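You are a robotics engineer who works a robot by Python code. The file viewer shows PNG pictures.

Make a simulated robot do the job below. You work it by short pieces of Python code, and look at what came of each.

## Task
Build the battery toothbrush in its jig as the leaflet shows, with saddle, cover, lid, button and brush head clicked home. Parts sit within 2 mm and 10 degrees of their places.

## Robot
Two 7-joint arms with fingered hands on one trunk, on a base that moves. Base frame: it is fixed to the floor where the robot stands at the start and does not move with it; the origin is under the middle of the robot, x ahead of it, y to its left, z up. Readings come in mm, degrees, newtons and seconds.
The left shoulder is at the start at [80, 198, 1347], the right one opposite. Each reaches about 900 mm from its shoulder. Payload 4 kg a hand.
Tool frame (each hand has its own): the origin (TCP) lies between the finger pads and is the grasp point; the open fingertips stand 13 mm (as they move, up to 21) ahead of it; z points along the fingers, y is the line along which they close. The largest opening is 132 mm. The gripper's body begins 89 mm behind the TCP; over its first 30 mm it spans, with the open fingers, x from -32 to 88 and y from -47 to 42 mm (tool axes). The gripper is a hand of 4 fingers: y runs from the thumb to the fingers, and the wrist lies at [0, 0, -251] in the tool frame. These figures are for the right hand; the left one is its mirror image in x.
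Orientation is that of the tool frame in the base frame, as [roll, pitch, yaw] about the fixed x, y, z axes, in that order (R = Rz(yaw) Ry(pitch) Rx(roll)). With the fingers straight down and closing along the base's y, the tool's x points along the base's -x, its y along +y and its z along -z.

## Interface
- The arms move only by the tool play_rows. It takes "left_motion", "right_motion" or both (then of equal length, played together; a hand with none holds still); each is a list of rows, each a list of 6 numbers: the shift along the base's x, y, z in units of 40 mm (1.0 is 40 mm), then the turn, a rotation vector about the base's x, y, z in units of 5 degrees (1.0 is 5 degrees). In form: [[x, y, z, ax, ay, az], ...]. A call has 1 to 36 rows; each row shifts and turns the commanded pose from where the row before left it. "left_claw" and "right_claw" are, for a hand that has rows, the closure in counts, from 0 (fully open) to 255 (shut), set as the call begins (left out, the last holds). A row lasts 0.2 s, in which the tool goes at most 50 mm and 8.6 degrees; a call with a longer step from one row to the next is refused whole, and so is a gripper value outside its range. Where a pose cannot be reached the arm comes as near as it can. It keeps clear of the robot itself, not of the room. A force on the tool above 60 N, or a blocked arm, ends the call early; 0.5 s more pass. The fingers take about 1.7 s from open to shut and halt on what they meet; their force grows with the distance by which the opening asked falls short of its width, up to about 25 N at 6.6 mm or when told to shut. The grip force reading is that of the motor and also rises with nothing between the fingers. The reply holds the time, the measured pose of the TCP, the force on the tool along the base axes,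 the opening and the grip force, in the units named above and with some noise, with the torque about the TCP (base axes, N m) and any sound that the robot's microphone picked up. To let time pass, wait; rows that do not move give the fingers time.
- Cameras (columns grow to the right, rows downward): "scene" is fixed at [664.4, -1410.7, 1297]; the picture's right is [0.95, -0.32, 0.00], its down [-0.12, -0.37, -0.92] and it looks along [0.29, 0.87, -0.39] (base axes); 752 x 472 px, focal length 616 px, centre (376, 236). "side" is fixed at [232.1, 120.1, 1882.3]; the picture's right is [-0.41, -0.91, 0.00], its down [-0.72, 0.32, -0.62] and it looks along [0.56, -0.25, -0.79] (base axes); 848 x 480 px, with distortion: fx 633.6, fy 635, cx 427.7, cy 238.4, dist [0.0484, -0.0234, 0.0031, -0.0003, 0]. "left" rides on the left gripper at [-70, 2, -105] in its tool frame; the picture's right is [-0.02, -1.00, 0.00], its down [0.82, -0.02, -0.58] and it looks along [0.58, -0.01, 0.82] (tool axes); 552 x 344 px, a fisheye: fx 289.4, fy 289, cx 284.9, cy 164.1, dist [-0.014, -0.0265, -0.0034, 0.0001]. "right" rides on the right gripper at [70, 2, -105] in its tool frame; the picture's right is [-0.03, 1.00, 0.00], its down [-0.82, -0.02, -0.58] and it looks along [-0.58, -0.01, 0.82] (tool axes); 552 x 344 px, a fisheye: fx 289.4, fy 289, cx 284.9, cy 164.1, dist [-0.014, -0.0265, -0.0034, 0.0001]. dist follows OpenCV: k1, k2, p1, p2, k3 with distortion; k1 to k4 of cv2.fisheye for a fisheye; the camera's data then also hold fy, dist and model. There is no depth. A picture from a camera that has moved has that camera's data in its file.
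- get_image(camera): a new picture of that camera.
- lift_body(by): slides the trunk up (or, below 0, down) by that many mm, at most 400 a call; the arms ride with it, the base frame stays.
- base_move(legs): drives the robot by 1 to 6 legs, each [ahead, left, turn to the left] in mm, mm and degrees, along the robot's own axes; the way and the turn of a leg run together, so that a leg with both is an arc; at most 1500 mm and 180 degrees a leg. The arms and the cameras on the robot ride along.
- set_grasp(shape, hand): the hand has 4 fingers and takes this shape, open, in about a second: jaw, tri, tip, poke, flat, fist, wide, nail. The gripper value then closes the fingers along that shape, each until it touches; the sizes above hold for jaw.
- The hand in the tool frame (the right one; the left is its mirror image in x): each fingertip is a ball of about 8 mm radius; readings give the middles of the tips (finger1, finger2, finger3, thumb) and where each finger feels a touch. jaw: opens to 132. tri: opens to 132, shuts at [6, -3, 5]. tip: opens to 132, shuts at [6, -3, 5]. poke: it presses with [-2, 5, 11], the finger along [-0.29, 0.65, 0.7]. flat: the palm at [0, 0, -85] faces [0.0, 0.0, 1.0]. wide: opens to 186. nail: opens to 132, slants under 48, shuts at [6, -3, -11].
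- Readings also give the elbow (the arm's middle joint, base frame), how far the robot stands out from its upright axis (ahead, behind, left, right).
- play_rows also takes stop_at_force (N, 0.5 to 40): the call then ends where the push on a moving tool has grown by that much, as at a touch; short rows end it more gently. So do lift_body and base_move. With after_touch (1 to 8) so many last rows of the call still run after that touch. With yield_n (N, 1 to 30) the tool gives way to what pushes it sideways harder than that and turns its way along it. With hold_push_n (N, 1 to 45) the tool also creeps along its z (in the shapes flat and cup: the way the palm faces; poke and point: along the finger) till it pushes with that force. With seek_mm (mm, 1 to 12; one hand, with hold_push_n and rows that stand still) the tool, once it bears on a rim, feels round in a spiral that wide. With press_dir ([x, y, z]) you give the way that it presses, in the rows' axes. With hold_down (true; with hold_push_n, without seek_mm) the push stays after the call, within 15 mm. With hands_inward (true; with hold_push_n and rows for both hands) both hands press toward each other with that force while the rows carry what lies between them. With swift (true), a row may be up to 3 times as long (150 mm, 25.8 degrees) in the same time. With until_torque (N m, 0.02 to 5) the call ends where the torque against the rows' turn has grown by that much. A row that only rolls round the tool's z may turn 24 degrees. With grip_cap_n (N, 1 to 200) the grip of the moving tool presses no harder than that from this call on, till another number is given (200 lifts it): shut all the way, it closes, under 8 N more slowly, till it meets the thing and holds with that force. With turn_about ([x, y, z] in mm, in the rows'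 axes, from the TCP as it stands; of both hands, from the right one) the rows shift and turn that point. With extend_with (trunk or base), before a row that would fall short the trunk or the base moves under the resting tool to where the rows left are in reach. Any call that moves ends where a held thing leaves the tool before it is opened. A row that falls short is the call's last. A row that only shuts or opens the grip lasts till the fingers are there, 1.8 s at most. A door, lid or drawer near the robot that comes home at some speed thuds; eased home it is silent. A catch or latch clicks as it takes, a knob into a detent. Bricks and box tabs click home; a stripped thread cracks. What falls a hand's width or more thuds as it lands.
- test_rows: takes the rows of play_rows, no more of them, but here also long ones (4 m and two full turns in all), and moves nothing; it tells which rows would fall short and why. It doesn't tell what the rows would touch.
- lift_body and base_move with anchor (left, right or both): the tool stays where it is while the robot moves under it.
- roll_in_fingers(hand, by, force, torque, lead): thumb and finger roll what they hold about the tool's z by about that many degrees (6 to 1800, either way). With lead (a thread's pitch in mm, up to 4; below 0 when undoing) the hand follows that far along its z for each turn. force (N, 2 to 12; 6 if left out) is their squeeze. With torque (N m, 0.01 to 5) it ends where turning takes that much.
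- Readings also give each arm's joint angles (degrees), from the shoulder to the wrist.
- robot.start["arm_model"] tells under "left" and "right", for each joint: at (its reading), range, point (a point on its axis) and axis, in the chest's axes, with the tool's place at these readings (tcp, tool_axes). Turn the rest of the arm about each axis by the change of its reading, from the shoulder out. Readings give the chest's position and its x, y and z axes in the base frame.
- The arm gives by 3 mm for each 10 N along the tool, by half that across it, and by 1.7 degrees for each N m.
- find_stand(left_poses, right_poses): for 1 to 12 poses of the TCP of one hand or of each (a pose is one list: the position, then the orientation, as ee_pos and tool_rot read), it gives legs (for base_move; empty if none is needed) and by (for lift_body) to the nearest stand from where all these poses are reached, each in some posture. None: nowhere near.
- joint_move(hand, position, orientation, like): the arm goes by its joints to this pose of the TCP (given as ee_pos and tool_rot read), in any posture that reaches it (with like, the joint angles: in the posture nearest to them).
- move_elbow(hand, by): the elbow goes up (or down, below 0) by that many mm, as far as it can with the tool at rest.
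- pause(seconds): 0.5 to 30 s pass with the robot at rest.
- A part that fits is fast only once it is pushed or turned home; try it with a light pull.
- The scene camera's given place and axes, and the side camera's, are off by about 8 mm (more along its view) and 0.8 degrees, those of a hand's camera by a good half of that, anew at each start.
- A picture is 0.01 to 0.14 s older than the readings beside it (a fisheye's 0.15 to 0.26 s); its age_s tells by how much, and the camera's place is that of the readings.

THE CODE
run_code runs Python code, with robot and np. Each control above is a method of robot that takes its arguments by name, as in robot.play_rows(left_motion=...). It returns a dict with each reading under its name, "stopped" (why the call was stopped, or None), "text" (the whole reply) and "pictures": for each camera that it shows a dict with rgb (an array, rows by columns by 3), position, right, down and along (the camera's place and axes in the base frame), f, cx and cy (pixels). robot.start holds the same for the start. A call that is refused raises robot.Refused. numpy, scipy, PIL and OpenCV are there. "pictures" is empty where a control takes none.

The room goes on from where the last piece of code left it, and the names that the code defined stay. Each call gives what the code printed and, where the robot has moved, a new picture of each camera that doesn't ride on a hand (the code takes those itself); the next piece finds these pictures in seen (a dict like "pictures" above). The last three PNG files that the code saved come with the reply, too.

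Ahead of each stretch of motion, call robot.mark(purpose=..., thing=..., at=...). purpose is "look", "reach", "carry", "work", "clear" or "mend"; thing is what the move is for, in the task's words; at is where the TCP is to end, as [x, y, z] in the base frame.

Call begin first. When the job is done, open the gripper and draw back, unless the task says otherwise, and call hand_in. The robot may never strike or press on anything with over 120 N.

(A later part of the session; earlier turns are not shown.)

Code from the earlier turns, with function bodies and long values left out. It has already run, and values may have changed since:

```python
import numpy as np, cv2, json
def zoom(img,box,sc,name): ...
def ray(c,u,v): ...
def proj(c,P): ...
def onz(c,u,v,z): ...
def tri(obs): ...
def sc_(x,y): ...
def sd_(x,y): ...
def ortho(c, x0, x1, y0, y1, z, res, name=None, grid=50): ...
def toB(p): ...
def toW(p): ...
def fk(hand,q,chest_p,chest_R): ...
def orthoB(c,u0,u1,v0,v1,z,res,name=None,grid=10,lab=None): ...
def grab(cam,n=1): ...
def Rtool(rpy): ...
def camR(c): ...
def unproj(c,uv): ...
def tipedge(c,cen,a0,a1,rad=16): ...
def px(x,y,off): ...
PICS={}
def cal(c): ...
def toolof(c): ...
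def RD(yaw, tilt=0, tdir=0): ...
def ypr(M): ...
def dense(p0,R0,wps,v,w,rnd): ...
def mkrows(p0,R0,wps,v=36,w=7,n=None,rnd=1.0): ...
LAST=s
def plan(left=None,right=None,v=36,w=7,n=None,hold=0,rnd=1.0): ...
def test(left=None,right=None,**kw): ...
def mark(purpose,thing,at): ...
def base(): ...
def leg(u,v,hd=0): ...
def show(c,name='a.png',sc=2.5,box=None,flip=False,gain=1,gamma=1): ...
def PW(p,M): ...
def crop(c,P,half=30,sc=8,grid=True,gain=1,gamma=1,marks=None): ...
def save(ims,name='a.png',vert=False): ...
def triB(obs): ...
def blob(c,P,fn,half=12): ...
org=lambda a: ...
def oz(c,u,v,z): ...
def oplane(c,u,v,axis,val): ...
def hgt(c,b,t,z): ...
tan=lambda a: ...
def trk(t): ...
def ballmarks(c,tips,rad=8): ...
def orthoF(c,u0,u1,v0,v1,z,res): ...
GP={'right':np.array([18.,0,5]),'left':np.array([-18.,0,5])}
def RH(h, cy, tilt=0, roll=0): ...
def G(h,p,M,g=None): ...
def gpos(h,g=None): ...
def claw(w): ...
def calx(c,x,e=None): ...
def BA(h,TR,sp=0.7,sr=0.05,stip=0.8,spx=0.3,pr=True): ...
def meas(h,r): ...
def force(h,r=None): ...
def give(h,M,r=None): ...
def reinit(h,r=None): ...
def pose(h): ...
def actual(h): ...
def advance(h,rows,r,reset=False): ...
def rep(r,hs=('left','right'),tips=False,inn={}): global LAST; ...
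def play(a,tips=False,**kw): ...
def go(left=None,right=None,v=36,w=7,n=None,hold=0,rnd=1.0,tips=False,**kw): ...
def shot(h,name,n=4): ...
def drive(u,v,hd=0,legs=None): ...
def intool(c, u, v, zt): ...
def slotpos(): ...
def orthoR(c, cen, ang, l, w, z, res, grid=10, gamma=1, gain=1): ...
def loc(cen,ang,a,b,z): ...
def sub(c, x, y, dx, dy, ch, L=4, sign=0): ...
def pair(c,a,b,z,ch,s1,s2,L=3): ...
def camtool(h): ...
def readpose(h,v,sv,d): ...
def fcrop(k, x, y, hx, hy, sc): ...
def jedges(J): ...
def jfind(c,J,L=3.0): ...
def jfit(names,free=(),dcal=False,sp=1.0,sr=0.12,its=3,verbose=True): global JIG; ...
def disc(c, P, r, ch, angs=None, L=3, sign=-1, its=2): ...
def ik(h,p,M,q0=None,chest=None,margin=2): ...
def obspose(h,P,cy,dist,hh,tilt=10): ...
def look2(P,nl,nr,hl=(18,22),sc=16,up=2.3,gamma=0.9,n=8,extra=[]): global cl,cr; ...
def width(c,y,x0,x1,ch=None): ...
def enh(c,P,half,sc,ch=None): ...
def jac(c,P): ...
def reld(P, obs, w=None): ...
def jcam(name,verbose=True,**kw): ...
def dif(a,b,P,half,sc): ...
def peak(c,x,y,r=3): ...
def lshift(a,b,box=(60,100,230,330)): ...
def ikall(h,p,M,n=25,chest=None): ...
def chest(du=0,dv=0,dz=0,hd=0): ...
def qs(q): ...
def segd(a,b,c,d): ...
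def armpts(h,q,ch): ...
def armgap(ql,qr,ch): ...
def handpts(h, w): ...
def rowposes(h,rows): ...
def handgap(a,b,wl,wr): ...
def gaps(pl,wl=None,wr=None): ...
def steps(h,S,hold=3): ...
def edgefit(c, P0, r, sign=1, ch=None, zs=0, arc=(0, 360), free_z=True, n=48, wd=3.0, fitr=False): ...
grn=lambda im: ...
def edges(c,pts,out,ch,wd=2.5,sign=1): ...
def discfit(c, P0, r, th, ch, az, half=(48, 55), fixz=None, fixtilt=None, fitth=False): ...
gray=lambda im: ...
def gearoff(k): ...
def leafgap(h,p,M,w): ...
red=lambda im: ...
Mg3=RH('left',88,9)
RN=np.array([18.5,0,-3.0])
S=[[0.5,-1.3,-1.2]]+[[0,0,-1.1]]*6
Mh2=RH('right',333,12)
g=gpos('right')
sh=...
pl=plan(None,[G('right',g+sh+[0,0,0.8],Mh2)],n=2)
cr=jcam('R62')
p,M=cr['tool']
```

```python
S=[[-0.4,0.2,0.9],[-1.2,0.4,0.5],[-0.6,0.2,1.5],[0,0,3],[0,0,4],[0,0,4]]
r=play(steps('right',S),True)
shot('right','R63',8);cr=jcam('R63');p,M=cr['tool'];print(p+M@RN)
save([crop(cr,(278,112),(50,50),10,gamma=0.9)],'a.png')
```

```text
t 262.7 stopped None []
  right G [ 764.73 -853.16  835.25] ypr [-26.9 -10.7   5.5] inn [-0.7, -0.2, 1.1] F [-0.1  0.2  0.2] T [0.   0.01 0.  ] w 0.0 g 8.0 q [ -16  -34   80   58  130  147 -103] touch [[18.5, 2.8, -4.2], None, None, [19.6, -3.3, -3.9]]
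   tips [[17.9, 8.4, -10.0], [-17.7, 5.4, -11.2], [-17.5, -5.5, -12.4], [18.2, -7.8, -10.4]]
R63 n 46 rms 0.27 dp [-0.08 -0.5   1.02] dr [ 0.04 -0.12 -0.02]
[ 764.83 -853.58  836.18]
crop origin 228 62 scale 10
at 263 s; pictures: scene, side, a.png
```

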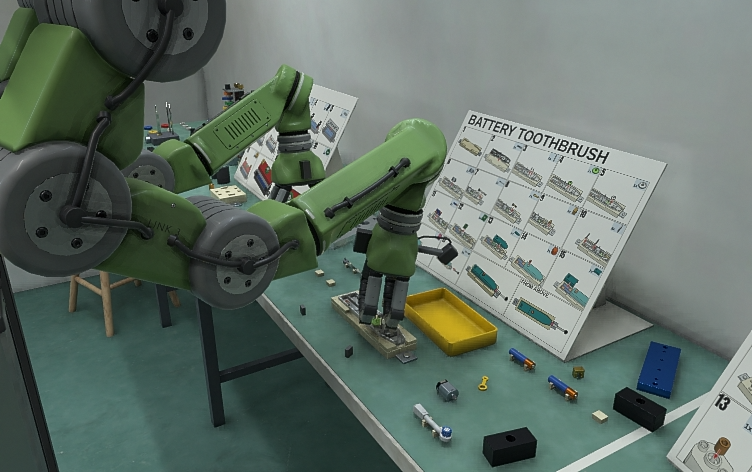

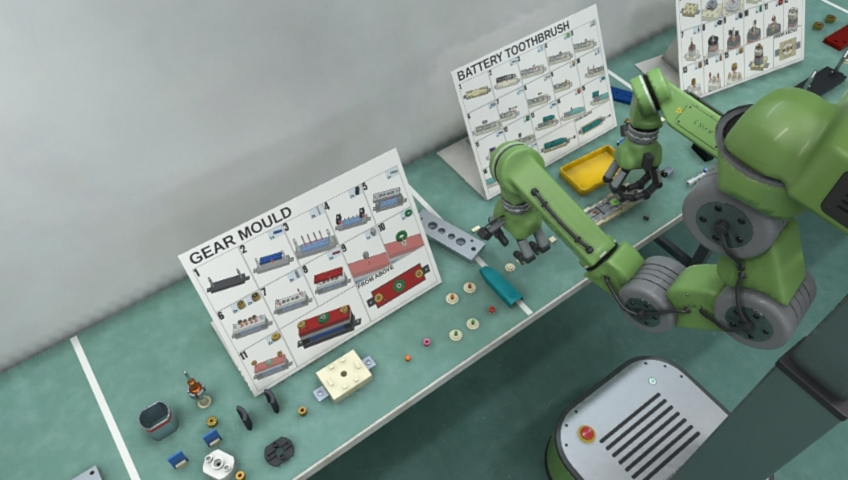

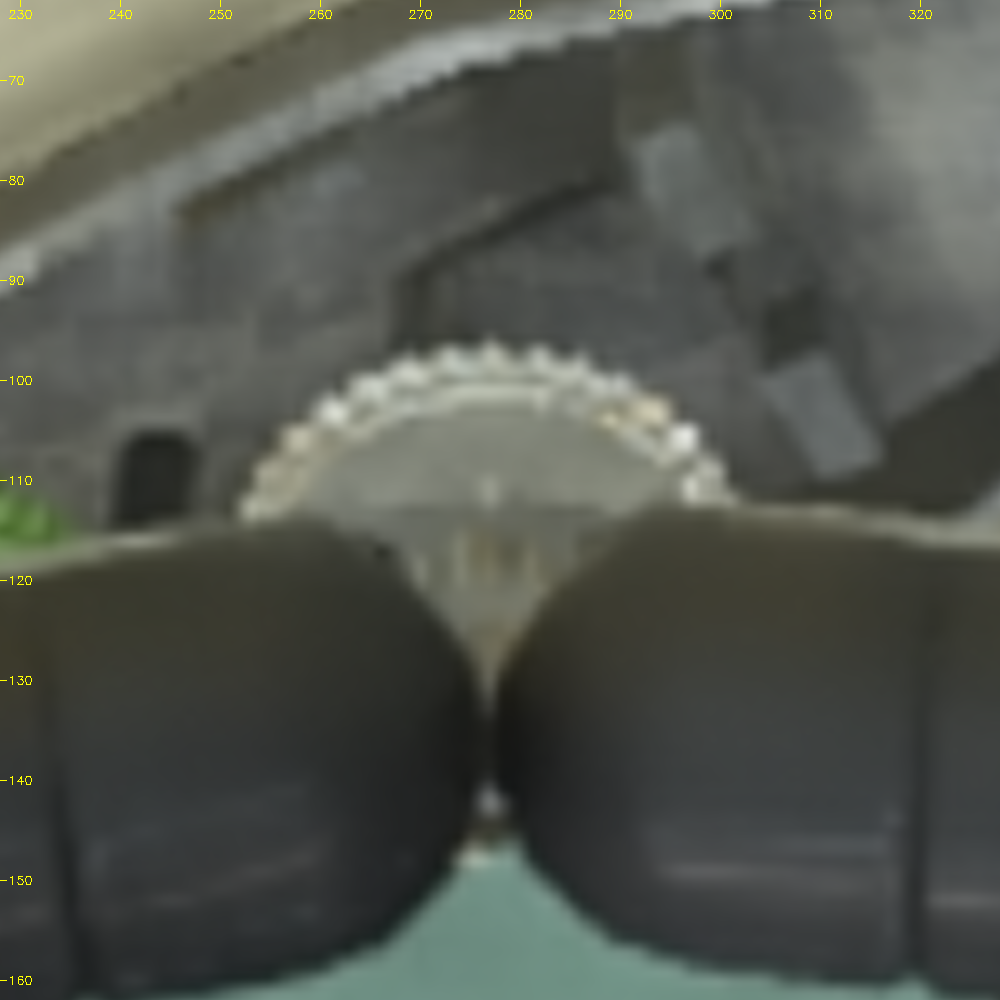

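```python
a=cal(PICS['R36']);c2=shot('left','L76',8)
save([crop(a,np.array([774,-648,806.]),(26,22),12),crop(c2,np.array([774,-648,806.]),(26,22),12)],'a.png')
print([ (oz(c2,*proj(c2,toW([774,-648,807.4]))[0],807.4))])
```

```text
crop origin 136 82 scale 12
crop origin 262 184 scale 12
[array([ 774. , -648. ,  807.4])]
at 263 s; pictures: a.png
```

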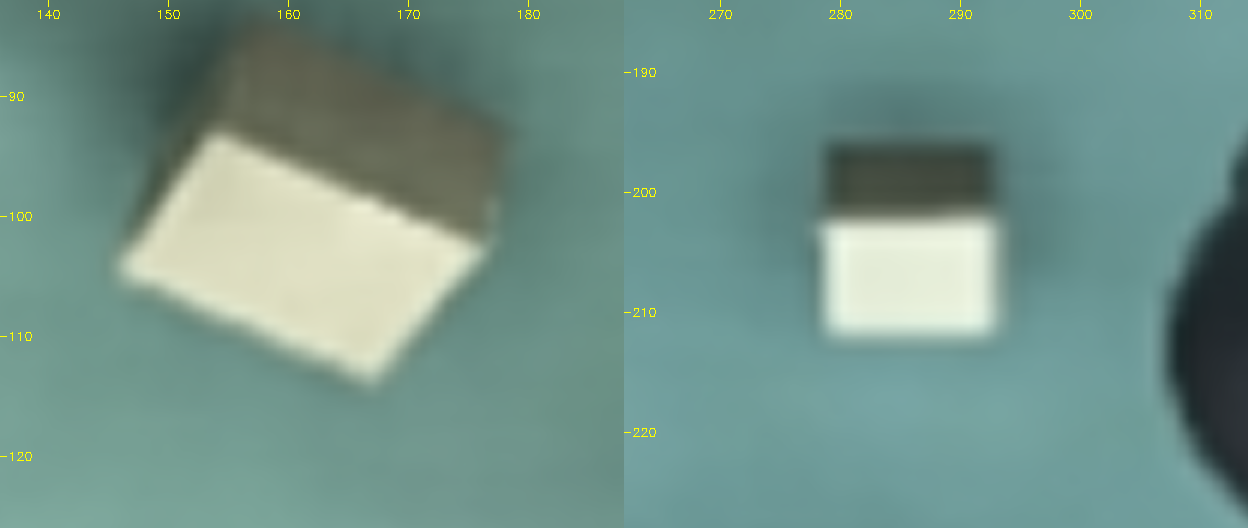

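```python
ST,e=triB([(a,160.6,103.5),(c2,285.8,207.0)]);print(ST,e)
WH=np.array([19.0,-0.2,0.2]);GP['right']=WH   # underside centre of the gear
Ms=RH('right',275,2);g=gpos('right')
Rr=[G('right',g+[0,0,18],Mh2),G('right',[770,-760,856],RH('right',300,6)),G('right',ST+[0,-6,30],Ms),G('right',ST+[0,0,5],Ms)]
pl=plan(None,Rr,v=26,hold=4);tx=robot.test_rows(**pl)['text'];print(tx[:200],gaps(pl,22,2))
qr,e=ik('right',*Rr[-1]);print(qs(qr),e,armgap(LAST['left_joint angles'],qr,chest()))
```

```text
[ 772.44 -649.06  806.96] [0.51, 0.51]
every row is in reach
right fingertips at the last pose, as now bent (base frame): [[883.0, -477.0, 823.0], [874.0, -442.0, 826.0], [886.0, -439.0, 826.0], [898.0, -472.0, 823.0]] [213, 207, 190, 171, 154, 136, 117, 97, 76, 56, 33, 23, 21, 21, 21, 21, 21]
 -46    1   48   55  136  128   -5 0.0004220229252929561 124.968994857103
at 263 s; pictures: scene, side
```

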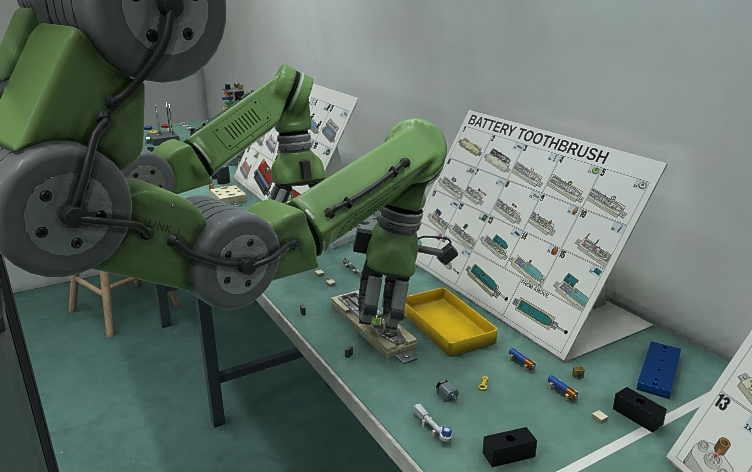

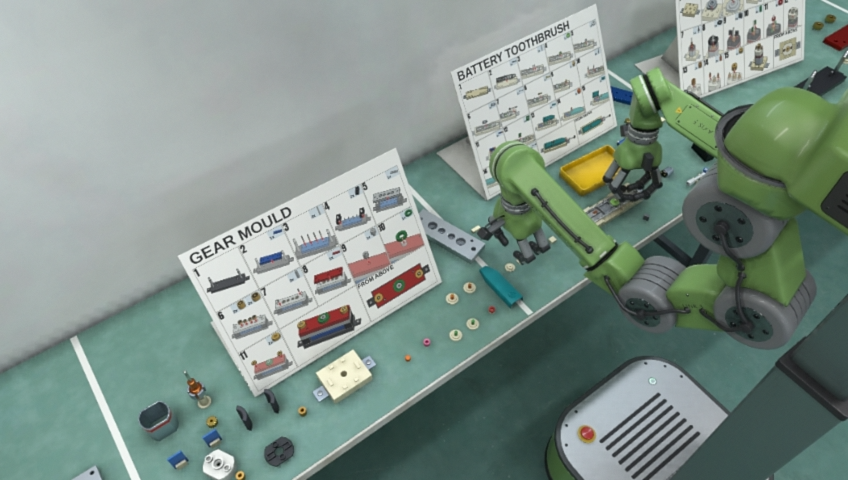

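```python
L=[G('left',gpos('left')+[0,22,0],Mg3)]
pl=plan(L,Rr,v=26,hold=3);tx=robot.test_rows(**pl)['text'];print(tx[:50],min(gaps(pl,22,2)))
mark('mend','white gear onto a stand',G('right',ST,Ms)[0]);r=play(pl)
cr=shot('right','R64',8);cl=shot('left','L77',8)
save([crop(cr,(278,112),(44,40),9,marks=[([ST+[x,y,0] for x in (-6,6) for y in (-6,6)],(255,0,0))]),crop(cl,ST+[0,0,4],(22,20),18)],'a.png')
```

```text
every row is in reach
left fingertips at the last  43
t 266.7 stopped None []
  left G [ 774.46 -501.14  862.32] ypr [-92.   -0.4  -9.1] inn [2.1, 0.9, -1.0] F [-0.1  0.1  0. ] T [ 0.02 -0.   -0.01] w 20.7 g 0.0 q [ 16 -33  71  74 124 154 -80] touch None
  right G [ 773.23 -648.93  812.32] ypr [-84.8  -0.    2. ] inn [1.0, 0.2, 0.5] F [-0.1  0.1 -0.1] T [0.03 0.   0.01] w 0.0 g 8.2 q [-46   4  39  63 133 132  -7] touch [[19.5, 3.3, -3.1], None, None, [18.7, -3.5, -4.7]]
crop origin 234 72 scale 9
crop origin 263 206 scale 18
at 267 s; pictures: scene, side, a.png
```

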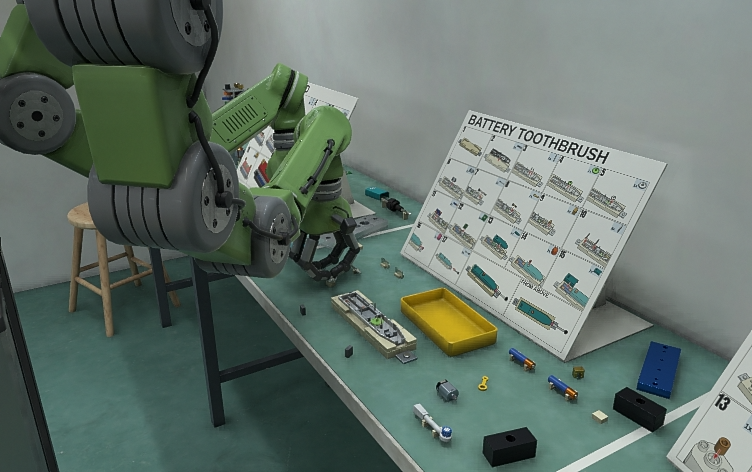

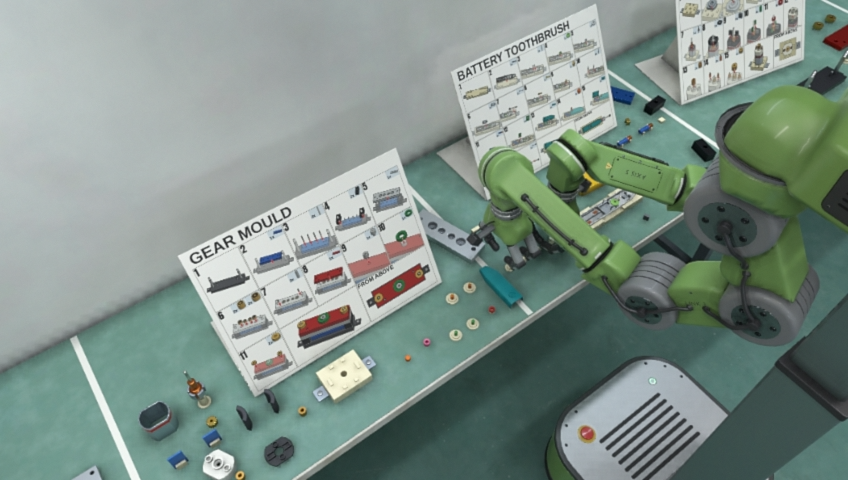

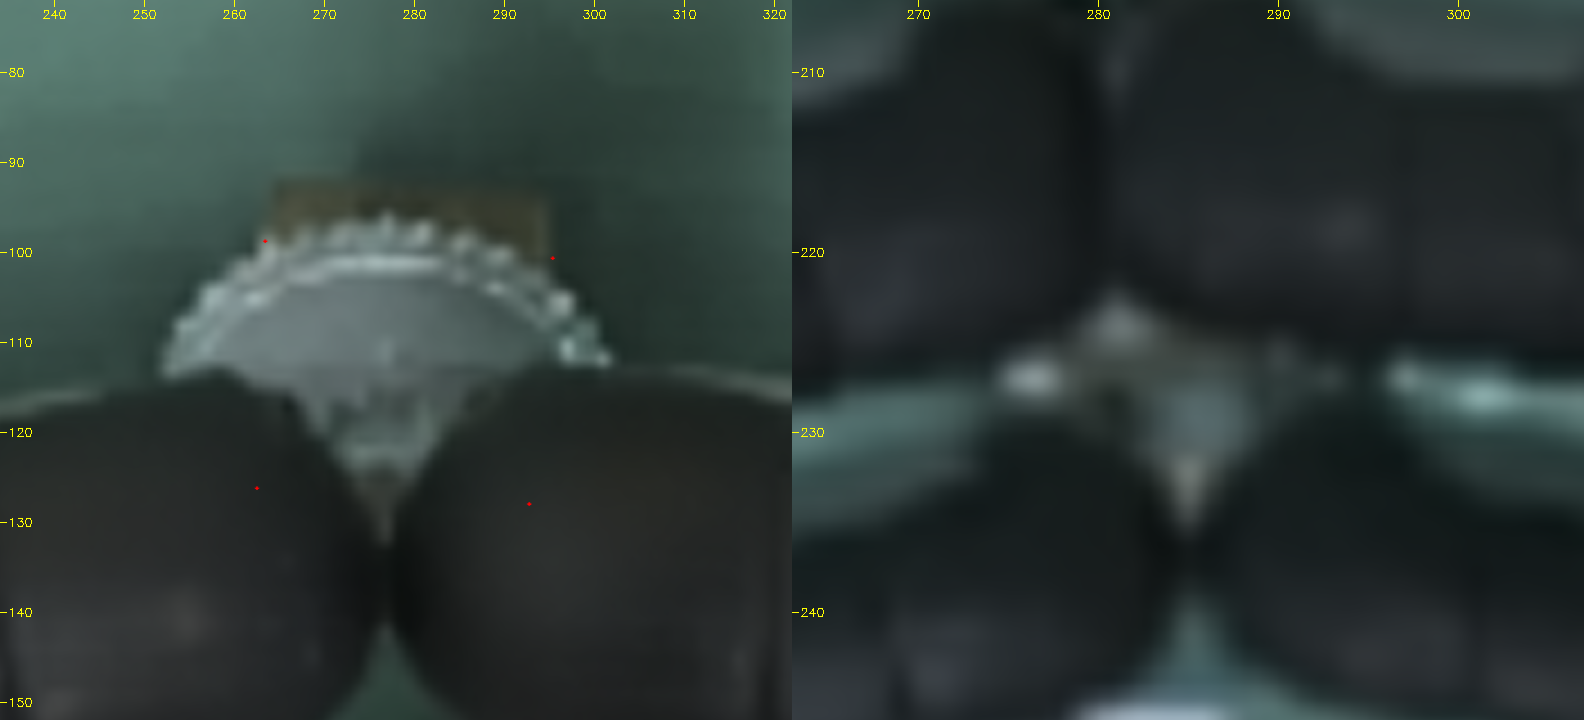

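```python
r=play(steps('right',[[-0.8,0,-2],[0,0,-1.5],[0,0,-1.2],[0,0,-1],[0,0,-1],[0,0,-1]],hold=1),stop_at_force=2.5)
zt=gpos('right')[2];print('touch z',zt)
g=gpos('right')
pl=plan(None,[G('right',g+[0,0,10],Ms),G('right',g+[0,-12,30],Ms)],v=14,hold=3);pl['right_motion']=[[0.]*6]*2+pl['right_motion']
mark('clear','white gear',G('right',g+[0,-12,30],Ms)[0]);r=play(pl,right_claw=claw(12))
cr=shot('right','R65',10);cl=shot('left','L78',10)
save([crop(cr,ST+[0,0,2],(30,26),13),crop(cl,ST+[0,0,2],(20,17),20)],'a.png')
```

```text
t 268.6 stopped stopped in row 7 (right hand): the force on the tool changed by as much as was asked; the commanded pose now lies on the row's line, as far along as the tool got ["stopped in row 7 (right hand): the force on the tool changed by as much as was asked; the commanded pose now lies on the row's line, as far along as the tool got"]
  right G [ 771.93 -649.5   807.92] ypr [-84.8  -0.    1.9] inn ([-0.5, -0.6, 3.3], 'reset') F [0.  0.2 0.3] T [-0.01 -0.02  0.  ] w 0.0 g 8.1 q [-46   5  38  63 134 131  -6] touch [[18.6, 2.5, -3.2], None, None, [18.6, -2.1, -4.1]]
touch z 807.9201296373327
t 271.3 stopped None []
  right G [ 772.47 -661.67  837.1 ] ypr [-84.9  -0.1   2. ] inn [0.9, -0.3, -1.5] F [0.2 0.1 0. ] T [ 0.01 -0.01  0.01] w 10.1 g 0.0 q [-45   1  45  64 129 139 -13] touch None
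crop origin 246 89 scale 13
crop origin 265 208 scale 20
at 271 s; pictures: scene, side, a.png
```

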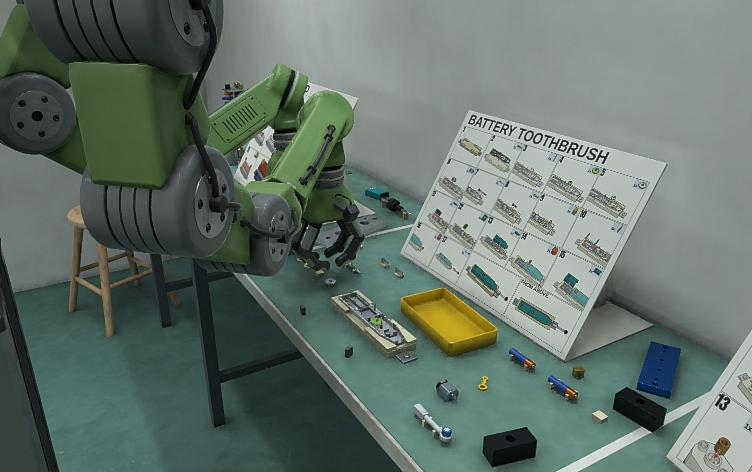

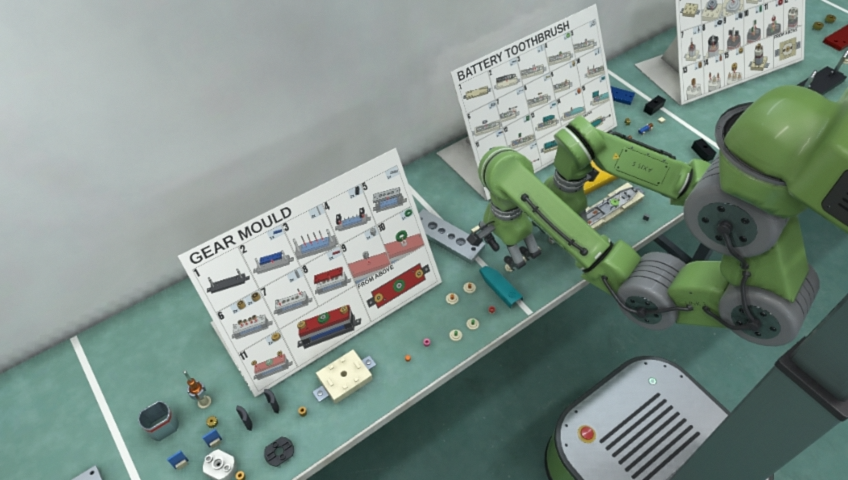

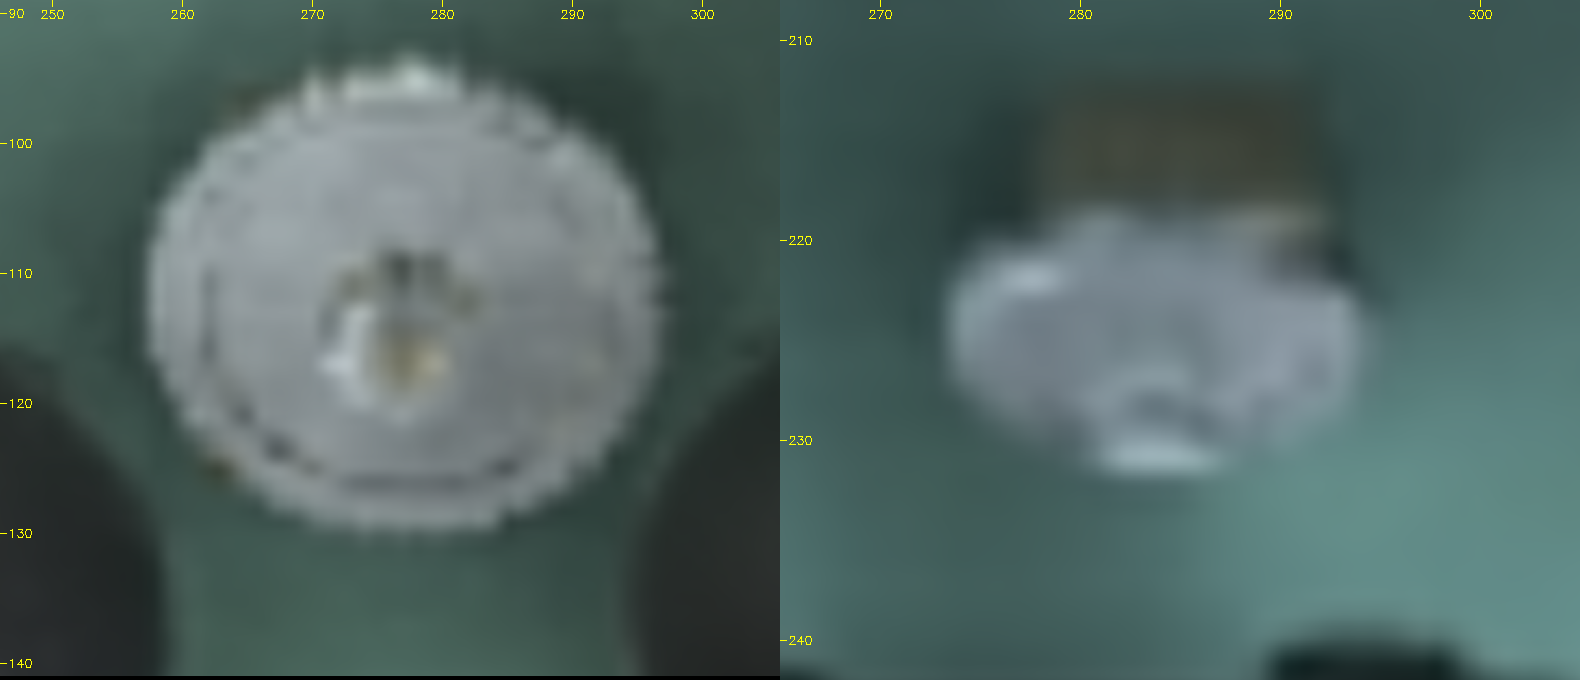

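```python
print(triB([(cr,277,117),(cl,283.8,228.3)]));WC,e=triB([(cr,277.3,112),(cl,283.7,225)]);print(WC,e)
print(edgefit(cr,WC,9.5,ch=red,arc=(-5,195),free_z=False,fitr=True))
GP['right']=RN;GP['left']=GPg=np.array([-18,-0.7,-2.6])
Mo=RH('right',270,10);pr=np.array([765,-1012,985.])-Mo@camtool('right')
Ml=RH('left',90,4);p0,M0=pose('right')
Rr=[(p0+[0,-40,30],Mo),(pr,Mo)]
L=[G('left',[773,-600,850],Ml),G('left',WC*[1,1,0]+[0,0,819],Ml)]
pl=plan(L,Rr,v=32,hold=4)
pl2=plan(L,v=26)['left_motion'];n=len(pl['right_motion']);pl['left_motion']=[[0.]*6]*2+pl2;pl['left_motion']+=[[0.]*6]*(n-len(pl['left_motion']))
tx=robot.test_rows(**pl)['text'];print(n,len(pl2),tx[:100],gaps(pl,28,40),pr)
print('final gap',handgap(G('left',[765,-836,824],Ml),(pr,Mo),20,40),armgap(ik('left',*G('left',[765,-836,824],Ml))[0],ik('right',pr,Mo)[0],chest()))
```

```text
(array([ 771.54, -649.97,  812.44]), [0.6, 0.6])
[ 771.47 -650.56  808.48] [0.66, 0.66]
(array([ 772.21, -650.  ,  808.48]), np.float64(9.37424425188188), np.float64(0.19355931879716215))
16 9 every row is in reach
left fingertips at the last pose, as now bent (base frame): [[871.0, -479.0, 8 [69, 91, 113, 125, 133, 142, 148, 155, 166, 182, 200, 207, 207, 207, 207, 207] [ 769.37 -929.28  902.67]
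final gap 23.33085929850958 124.61313185317007
at 271 s; pictures: scene, side
```

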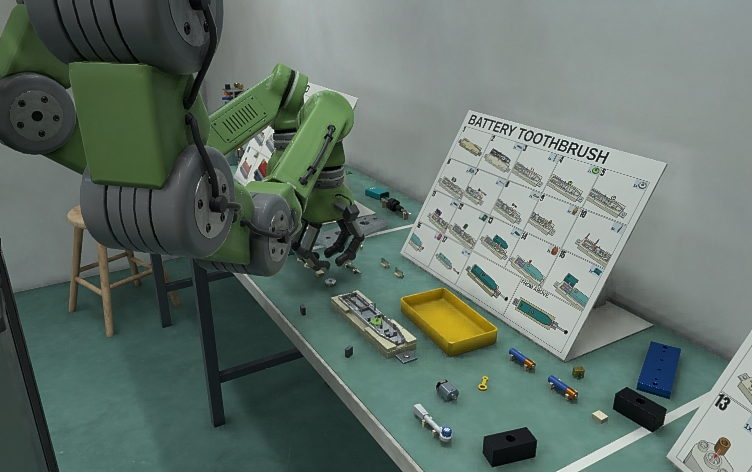

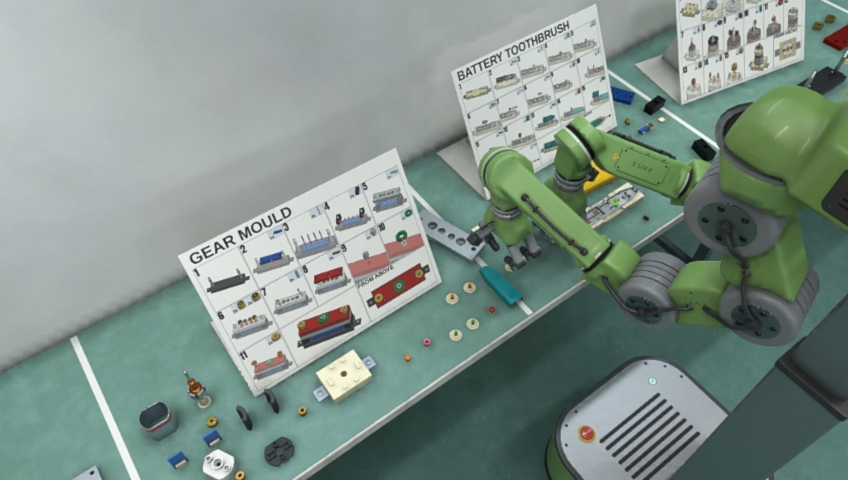

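```python
Mo=RH('right',270,14);pr=np.array([765,-1014,985.])-Mo@camtool('right')
Rr=[(p0+[0,-40,30],Mo),(pr,Mo)]
pl=plan(None,Rr,v=32,hold=4);n=len(pl['right_motion']);pl['left_motion']=[[0.]*6]*2+pl2;pl['left_motion']+=[[0.]*6]*(n-len(pl['left_motion']))
tx=robot.test_rows(**pl)['text'];print(tx[:100],min(gaps(pl,28,40)))
if tx.startswith('every'):
    mark('reach','white gear',L[-1][0]);r=play(pl,left_claw=claw(24),right_claw=claw(34))
    cl=shot('left','L79',10);shot('right','R66',12);cr=jcam('R66')
    P,rr,e=edgefit(cl,WC,9.45,ch=red,arc=(170,370),free_z=False,fitr=True);print(P,rr,e)
    save([crop(cl,WC,(34,28),12,marks=[([P],(255,0,0))]),crop(cr,np.array([765,-832,826.]),(24,20),17)],'a.png')
```

```text
every row is in reach
left fingertips at the last pose, as now bent (base frame): [[871.0, -479.0, 8 69
t 275.6 stopped None []
  right G [ 769.37 -943.53  907.68] ypr [-89.8  -0.   14.2] inn [-0.1, 1.2, 0.9] F [-0.2 -0.   0.1] T [-0.02  0.01 -0.01] w 33.0 g 0.0 q [  3 -40  80  77 123 163 -69] touch None
  left G [ 771.08 -650.16  818.05] ypr [-89.9  -0.2  -4. ] inn [-0.7, 0.8, -1.8] F [-0.1  0.   0. ] T [0.   0.01 0.01] w 22.6 g 0.0 q [-13 -29  57  82 130 140 -40] touch None
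R66 n 83 rms 0.22 dp [-0.57 -0.6  -0.99] dr [ 0.09  0.03 -0.01]
[ 772.43 -651.22  808.48] 9.423733255818886 0.2230067222869686
crop origin 252 94 scale 12
crop origin 264 140 scale 17
at 276 s; pictures: scene, side, a.png
```

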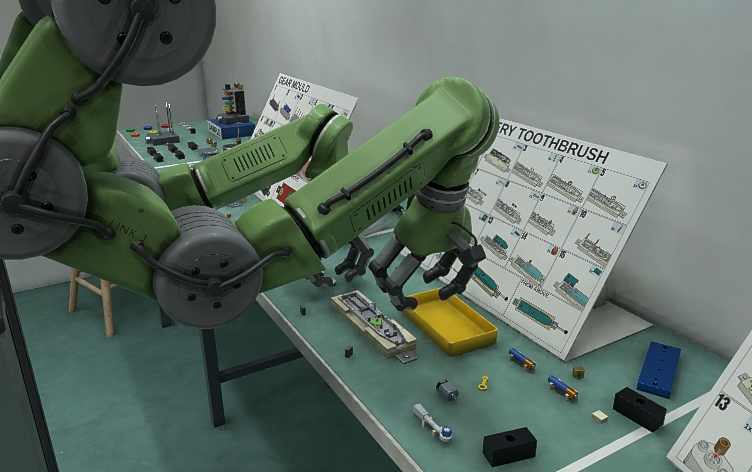

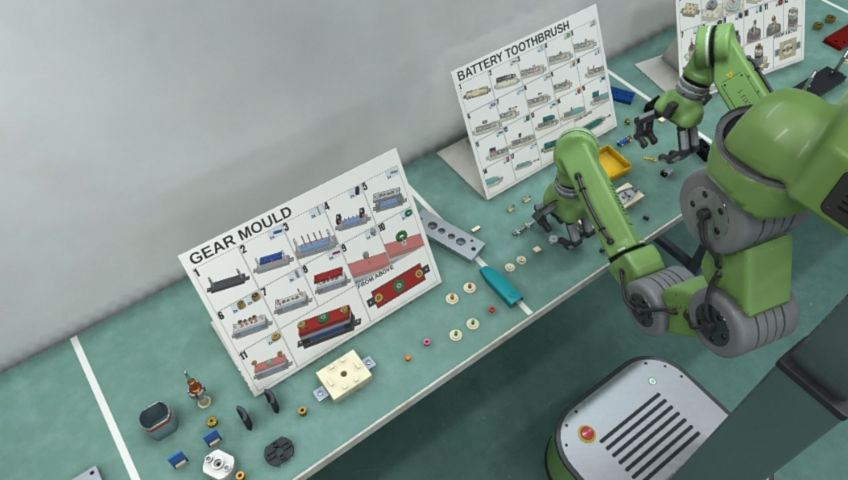

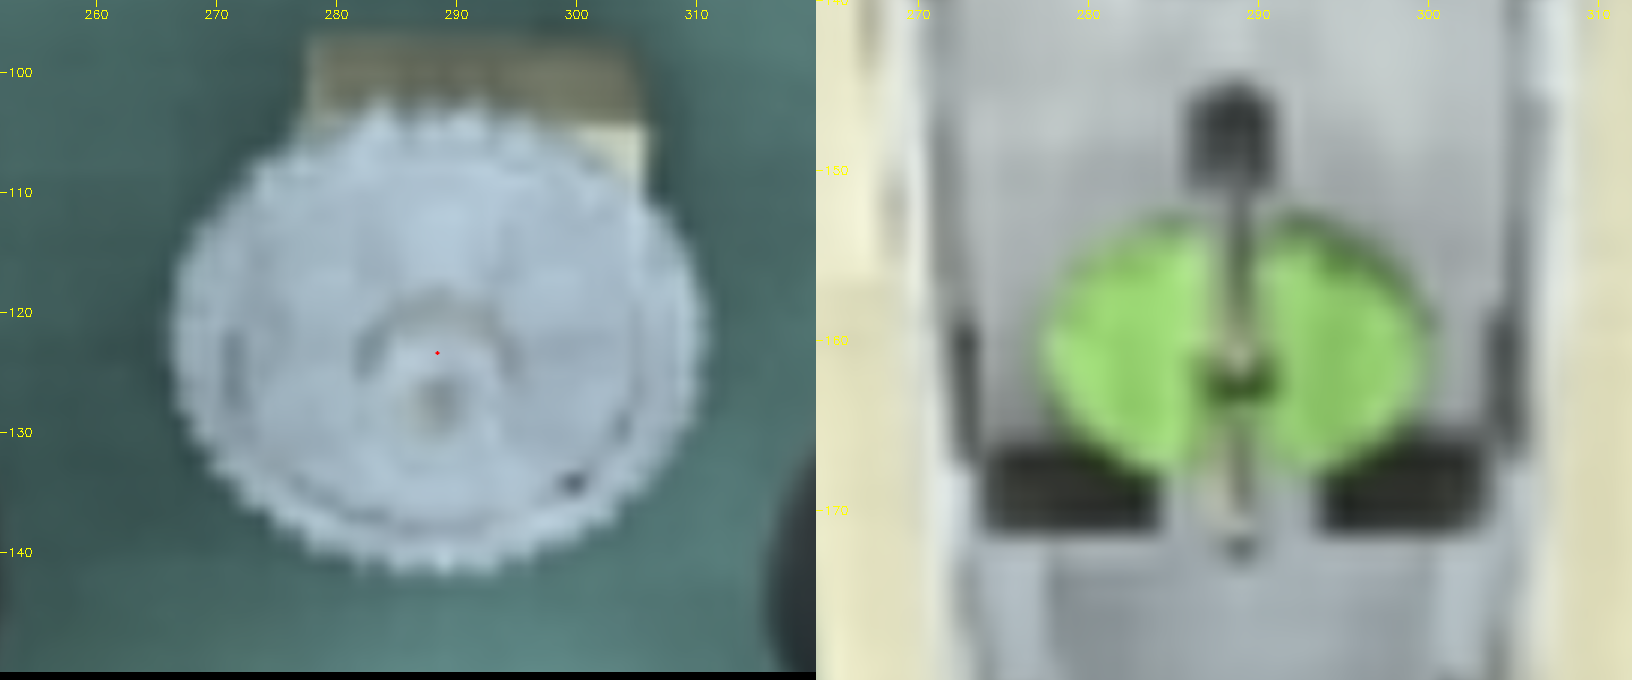

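```python
tg=np.array([772.4,-651.0,806.1])
mark('reach','white gear',G('left',tg,Ml)[0])
r=go([G('left',tg+[0,0,6],Ml),G('left',tg,Ml)],n=4,hold=3)
cl=shot('left','L80',8)
for rr in (9.42,9.5):
    P,_,e=edgefit(cl,[772.4,-651.1,808.6],rr,ch=red,arc=(170,370),free_z=True);print(P,e,'tool',cl['tool'][1].T@(P-cl['tool'][0]))
save([crop(cl,(285,136),(44,30),10)],'a.png')
```

```text
t 277.1 stopped None []
  left G [ 772.5  -650.9   806.35] ypr [-89.9  -0.1  -4. ] inn [0.3, 0.3, 0.7] F [ 0.1 -0.2  0. ] T [-0.02 -0.01  0.01] w 22.6 g 0.1 q [-13 -28  55  82 132 138 -38] touch None
[ 772.1  -650.44  808.91] 0.23441129596581056 tool [-18.27  -0.29  -5.19]
[ 772.1  -650.98  808.12] 0.23475775304837157 tool [-17.79  -0.3   -4.36]
crop origin 241 106 scale 10
at 277 s; pictures: scene, side, a.png
```

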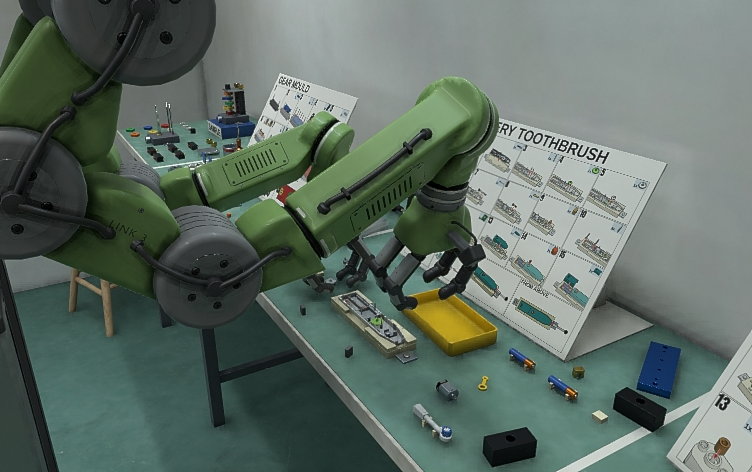

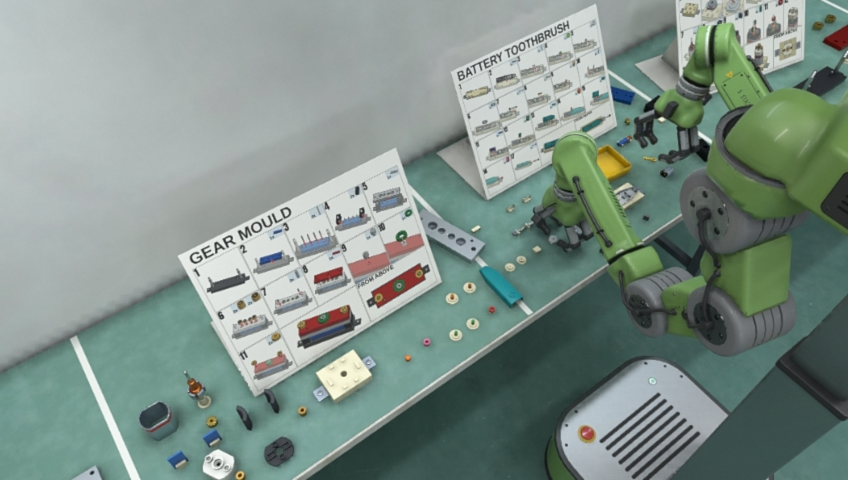

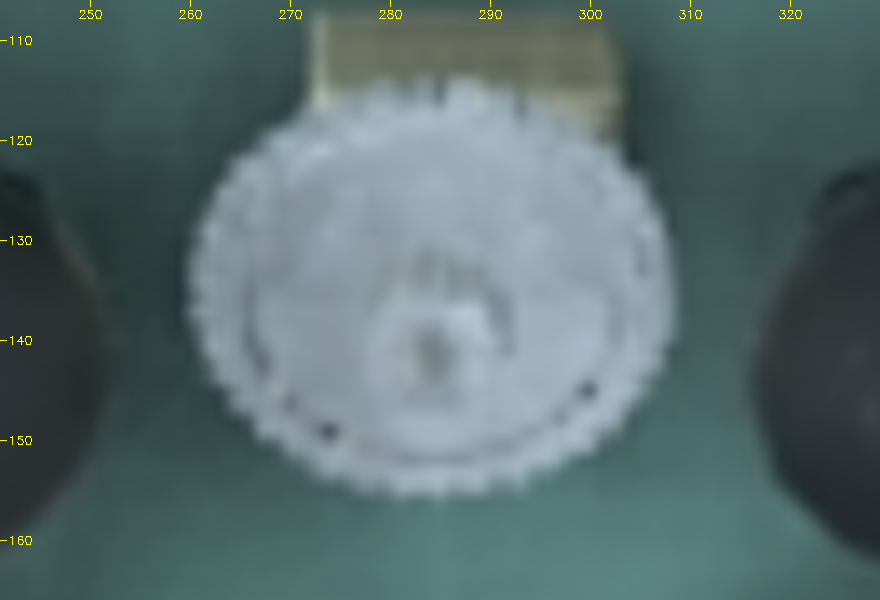

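```python
r=play(steps('left',[[0,0,-0.6]],hold=6),True,left_claw=255,grip_cap_n=9)
cl=shot('left','L81',6);im1=crop(cl,(285,136),(44,30),9)
p,M=pose('left');mark('carry','white gear',p+[0,0,12])
r=go([(p+[0,-2,13],Ml)],n=3,hold=3,tips=True)
cl=shot('left','L82',8)
save([im1,crop(cl,(285,136),(44,30),9)],'a.png')
for k in ('L80','L81','L82'):
    c=cal(PICS[k]);p,M=c['tool'];P0=p+M@[-18,0,-4.8];x,e=discfit(c,P0,9.46,0.6,red,270,fixz=P0[2],half=(40,28));print(k,x[[0,1,3]].round(2),round(e,2),(M.T@(np.r_[x[:2],P0[2]]-p)).round(2))
```

```text
t 279.2 stopped None []
  left G [ 772.54 -650.8   806.43] ypr [-89.9  -0.1  -4. ] inn [0.9, -0.5, 0.7] F [0.3 0.5 2.2] T [ 0.04  0.   -0.01] w 5.9 g 8.9 q [-14 -28  55  82 132 138 -38] touch [[-17.3, 9.5, -4.1], None, None, [-18.1, -9.4, -3.5]]
   tips [[-17.9, 14.0, -10.1], [18.1, 4.9, -11.0], [18.5, -5.5, -10.9], [-18.6, -14.3, -10.6]]
crop origin 241 106 scale 9
t 280.5 stopped None []
  left G [ 772.7  -653.23  819.14] ypr [-90.   -0.1  -4. ] inn [0.7, -1.2, 1.4] F [-0. -0.  0.] T [ 0.01 -0.01  0.01] w 4.8 g 8.6 q [-14 -29  57  81 130 141 -39] touch [[-16.3, 8.5, -3.5], None, None, [-19.3, -10.4, -3.6]]
   tips [[-17.9, 14.0, -10.1], [18.1, 4.9, -11.0], [18.5, -5.5, -10.9], [-19.7, -14.5, -9.5]]
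crop origin 241 106 scale 9
L80 [ 772.06 -650.65   -0.58] 0.82 [-18.09  -0.25  -4.81]
L81 [ 772.25 -650.25   -4.16] 0.65 [-18.4   -0.4   -4.83]
L82 [ 772.43 -653.48    3.48] 0.74 [-17.59  -0.43  -4.77]
at 281 s; pictures: scene, side, a.png
```

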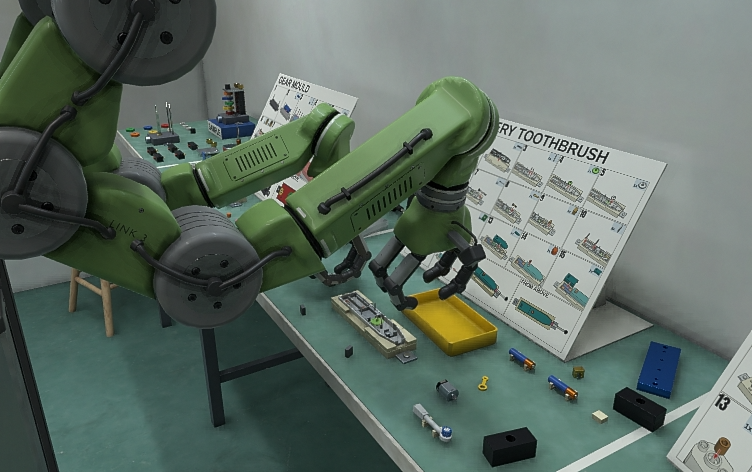

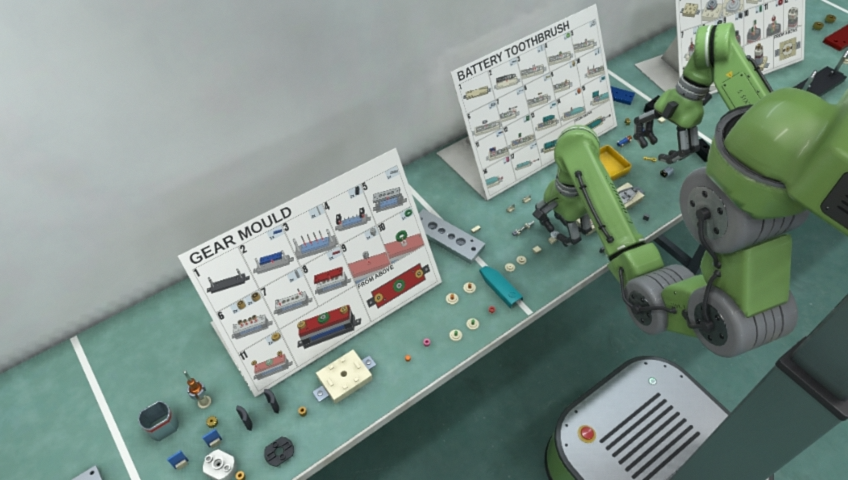

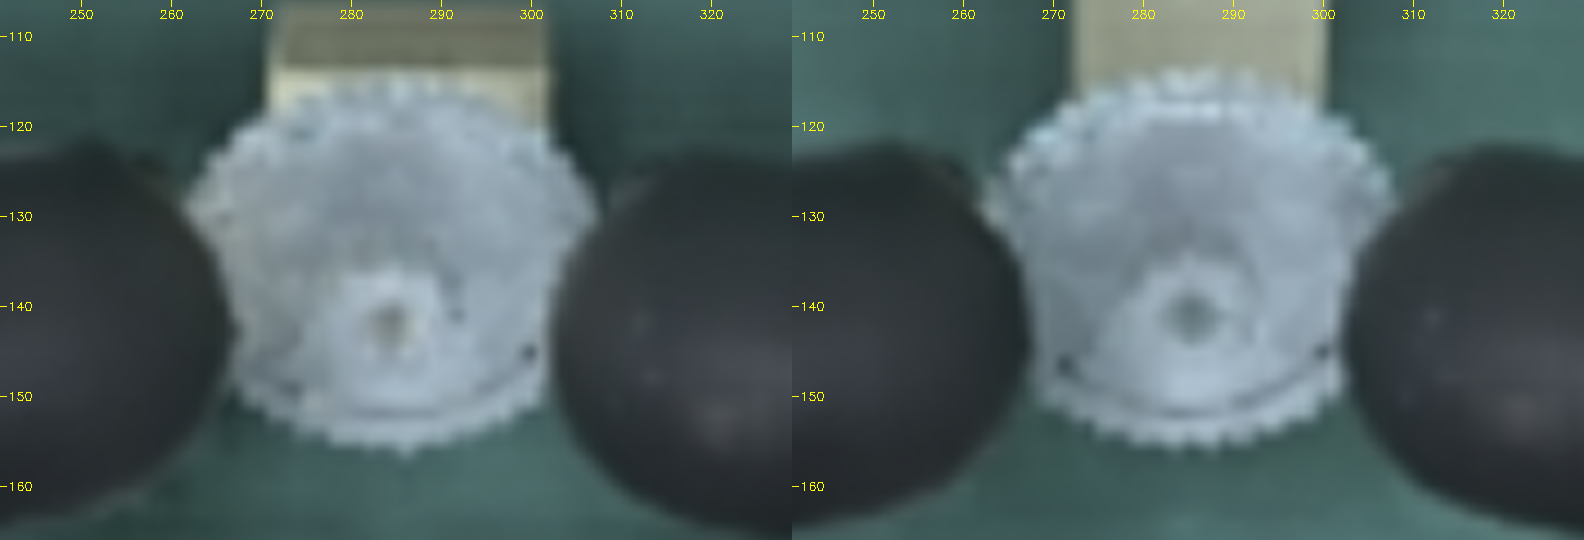

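```python
WB=np.array([-18.1,-0.7,-3.0]);GP['left']=WB
Ml2=RH('left',90,3);g=gpos('left');hov=np.array([765.0,-835.8,835.5])
L=[G('left',g+[0,-20,28],Ml),G('left',hov+[0,30,18],Ml2),G('left',hov+[0,0,10],Ml2),G('left',hov,Ml2)]
pl=plan(L,v=28,hold=4);tx=robot.test_rows(**pl)['text'];print(tx[:100],gaps(pl,20))
if tx.startswith('every') and min(gaps(pl,20))>12:
    mark('carry','white gear',L[-1][0]);r=play(pl)
    shot('left','L83',12);cl=jcam('L83');shot('right','R67',12);cr=jcam('R67')
    save([crop(cl,(285,122),(34,38),11),crop(cr,np.array([765,-834,832.]),(20,20),20)],'a.png')
```

```text
every row is in reach
left fingertips at the last pose, as now bent (base frame): [[908.0, -660.0, 8 [197, 185, 164, 140, 114, 89, 64, 39, 25, 20, 20, 20, 20, 20]
t 284.0 stopped None []
  left G [ 765.14 -835.1   835.5 ] ypr [-90.1   0.2  -3.1] inn [0.2, 1.3, 0.0] F [ 0.1 -0.1  0. ] T [-0.01  0.   -0.01] w 5.0 g 8.5 q [-40  -8  48  72 127 142 -14] touch [[-15.0, 8.8, -3.2], None, None, [-18.9, -9.7, -3.5]]
L83 n 22 rms 0.16 dp [ 0.71 -0.37  0.42] dr [-0.03 -0.05 -0.12]
R67 n 70 rms 0.26 dp [-0.55 -0.69 -0.28] dr [ 0.01 -0.02 -0.01]
crop origin 251 84 scale 11
crop origin 268 144 scale 20
at 284 s; pictures: scene, side, a.png
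```

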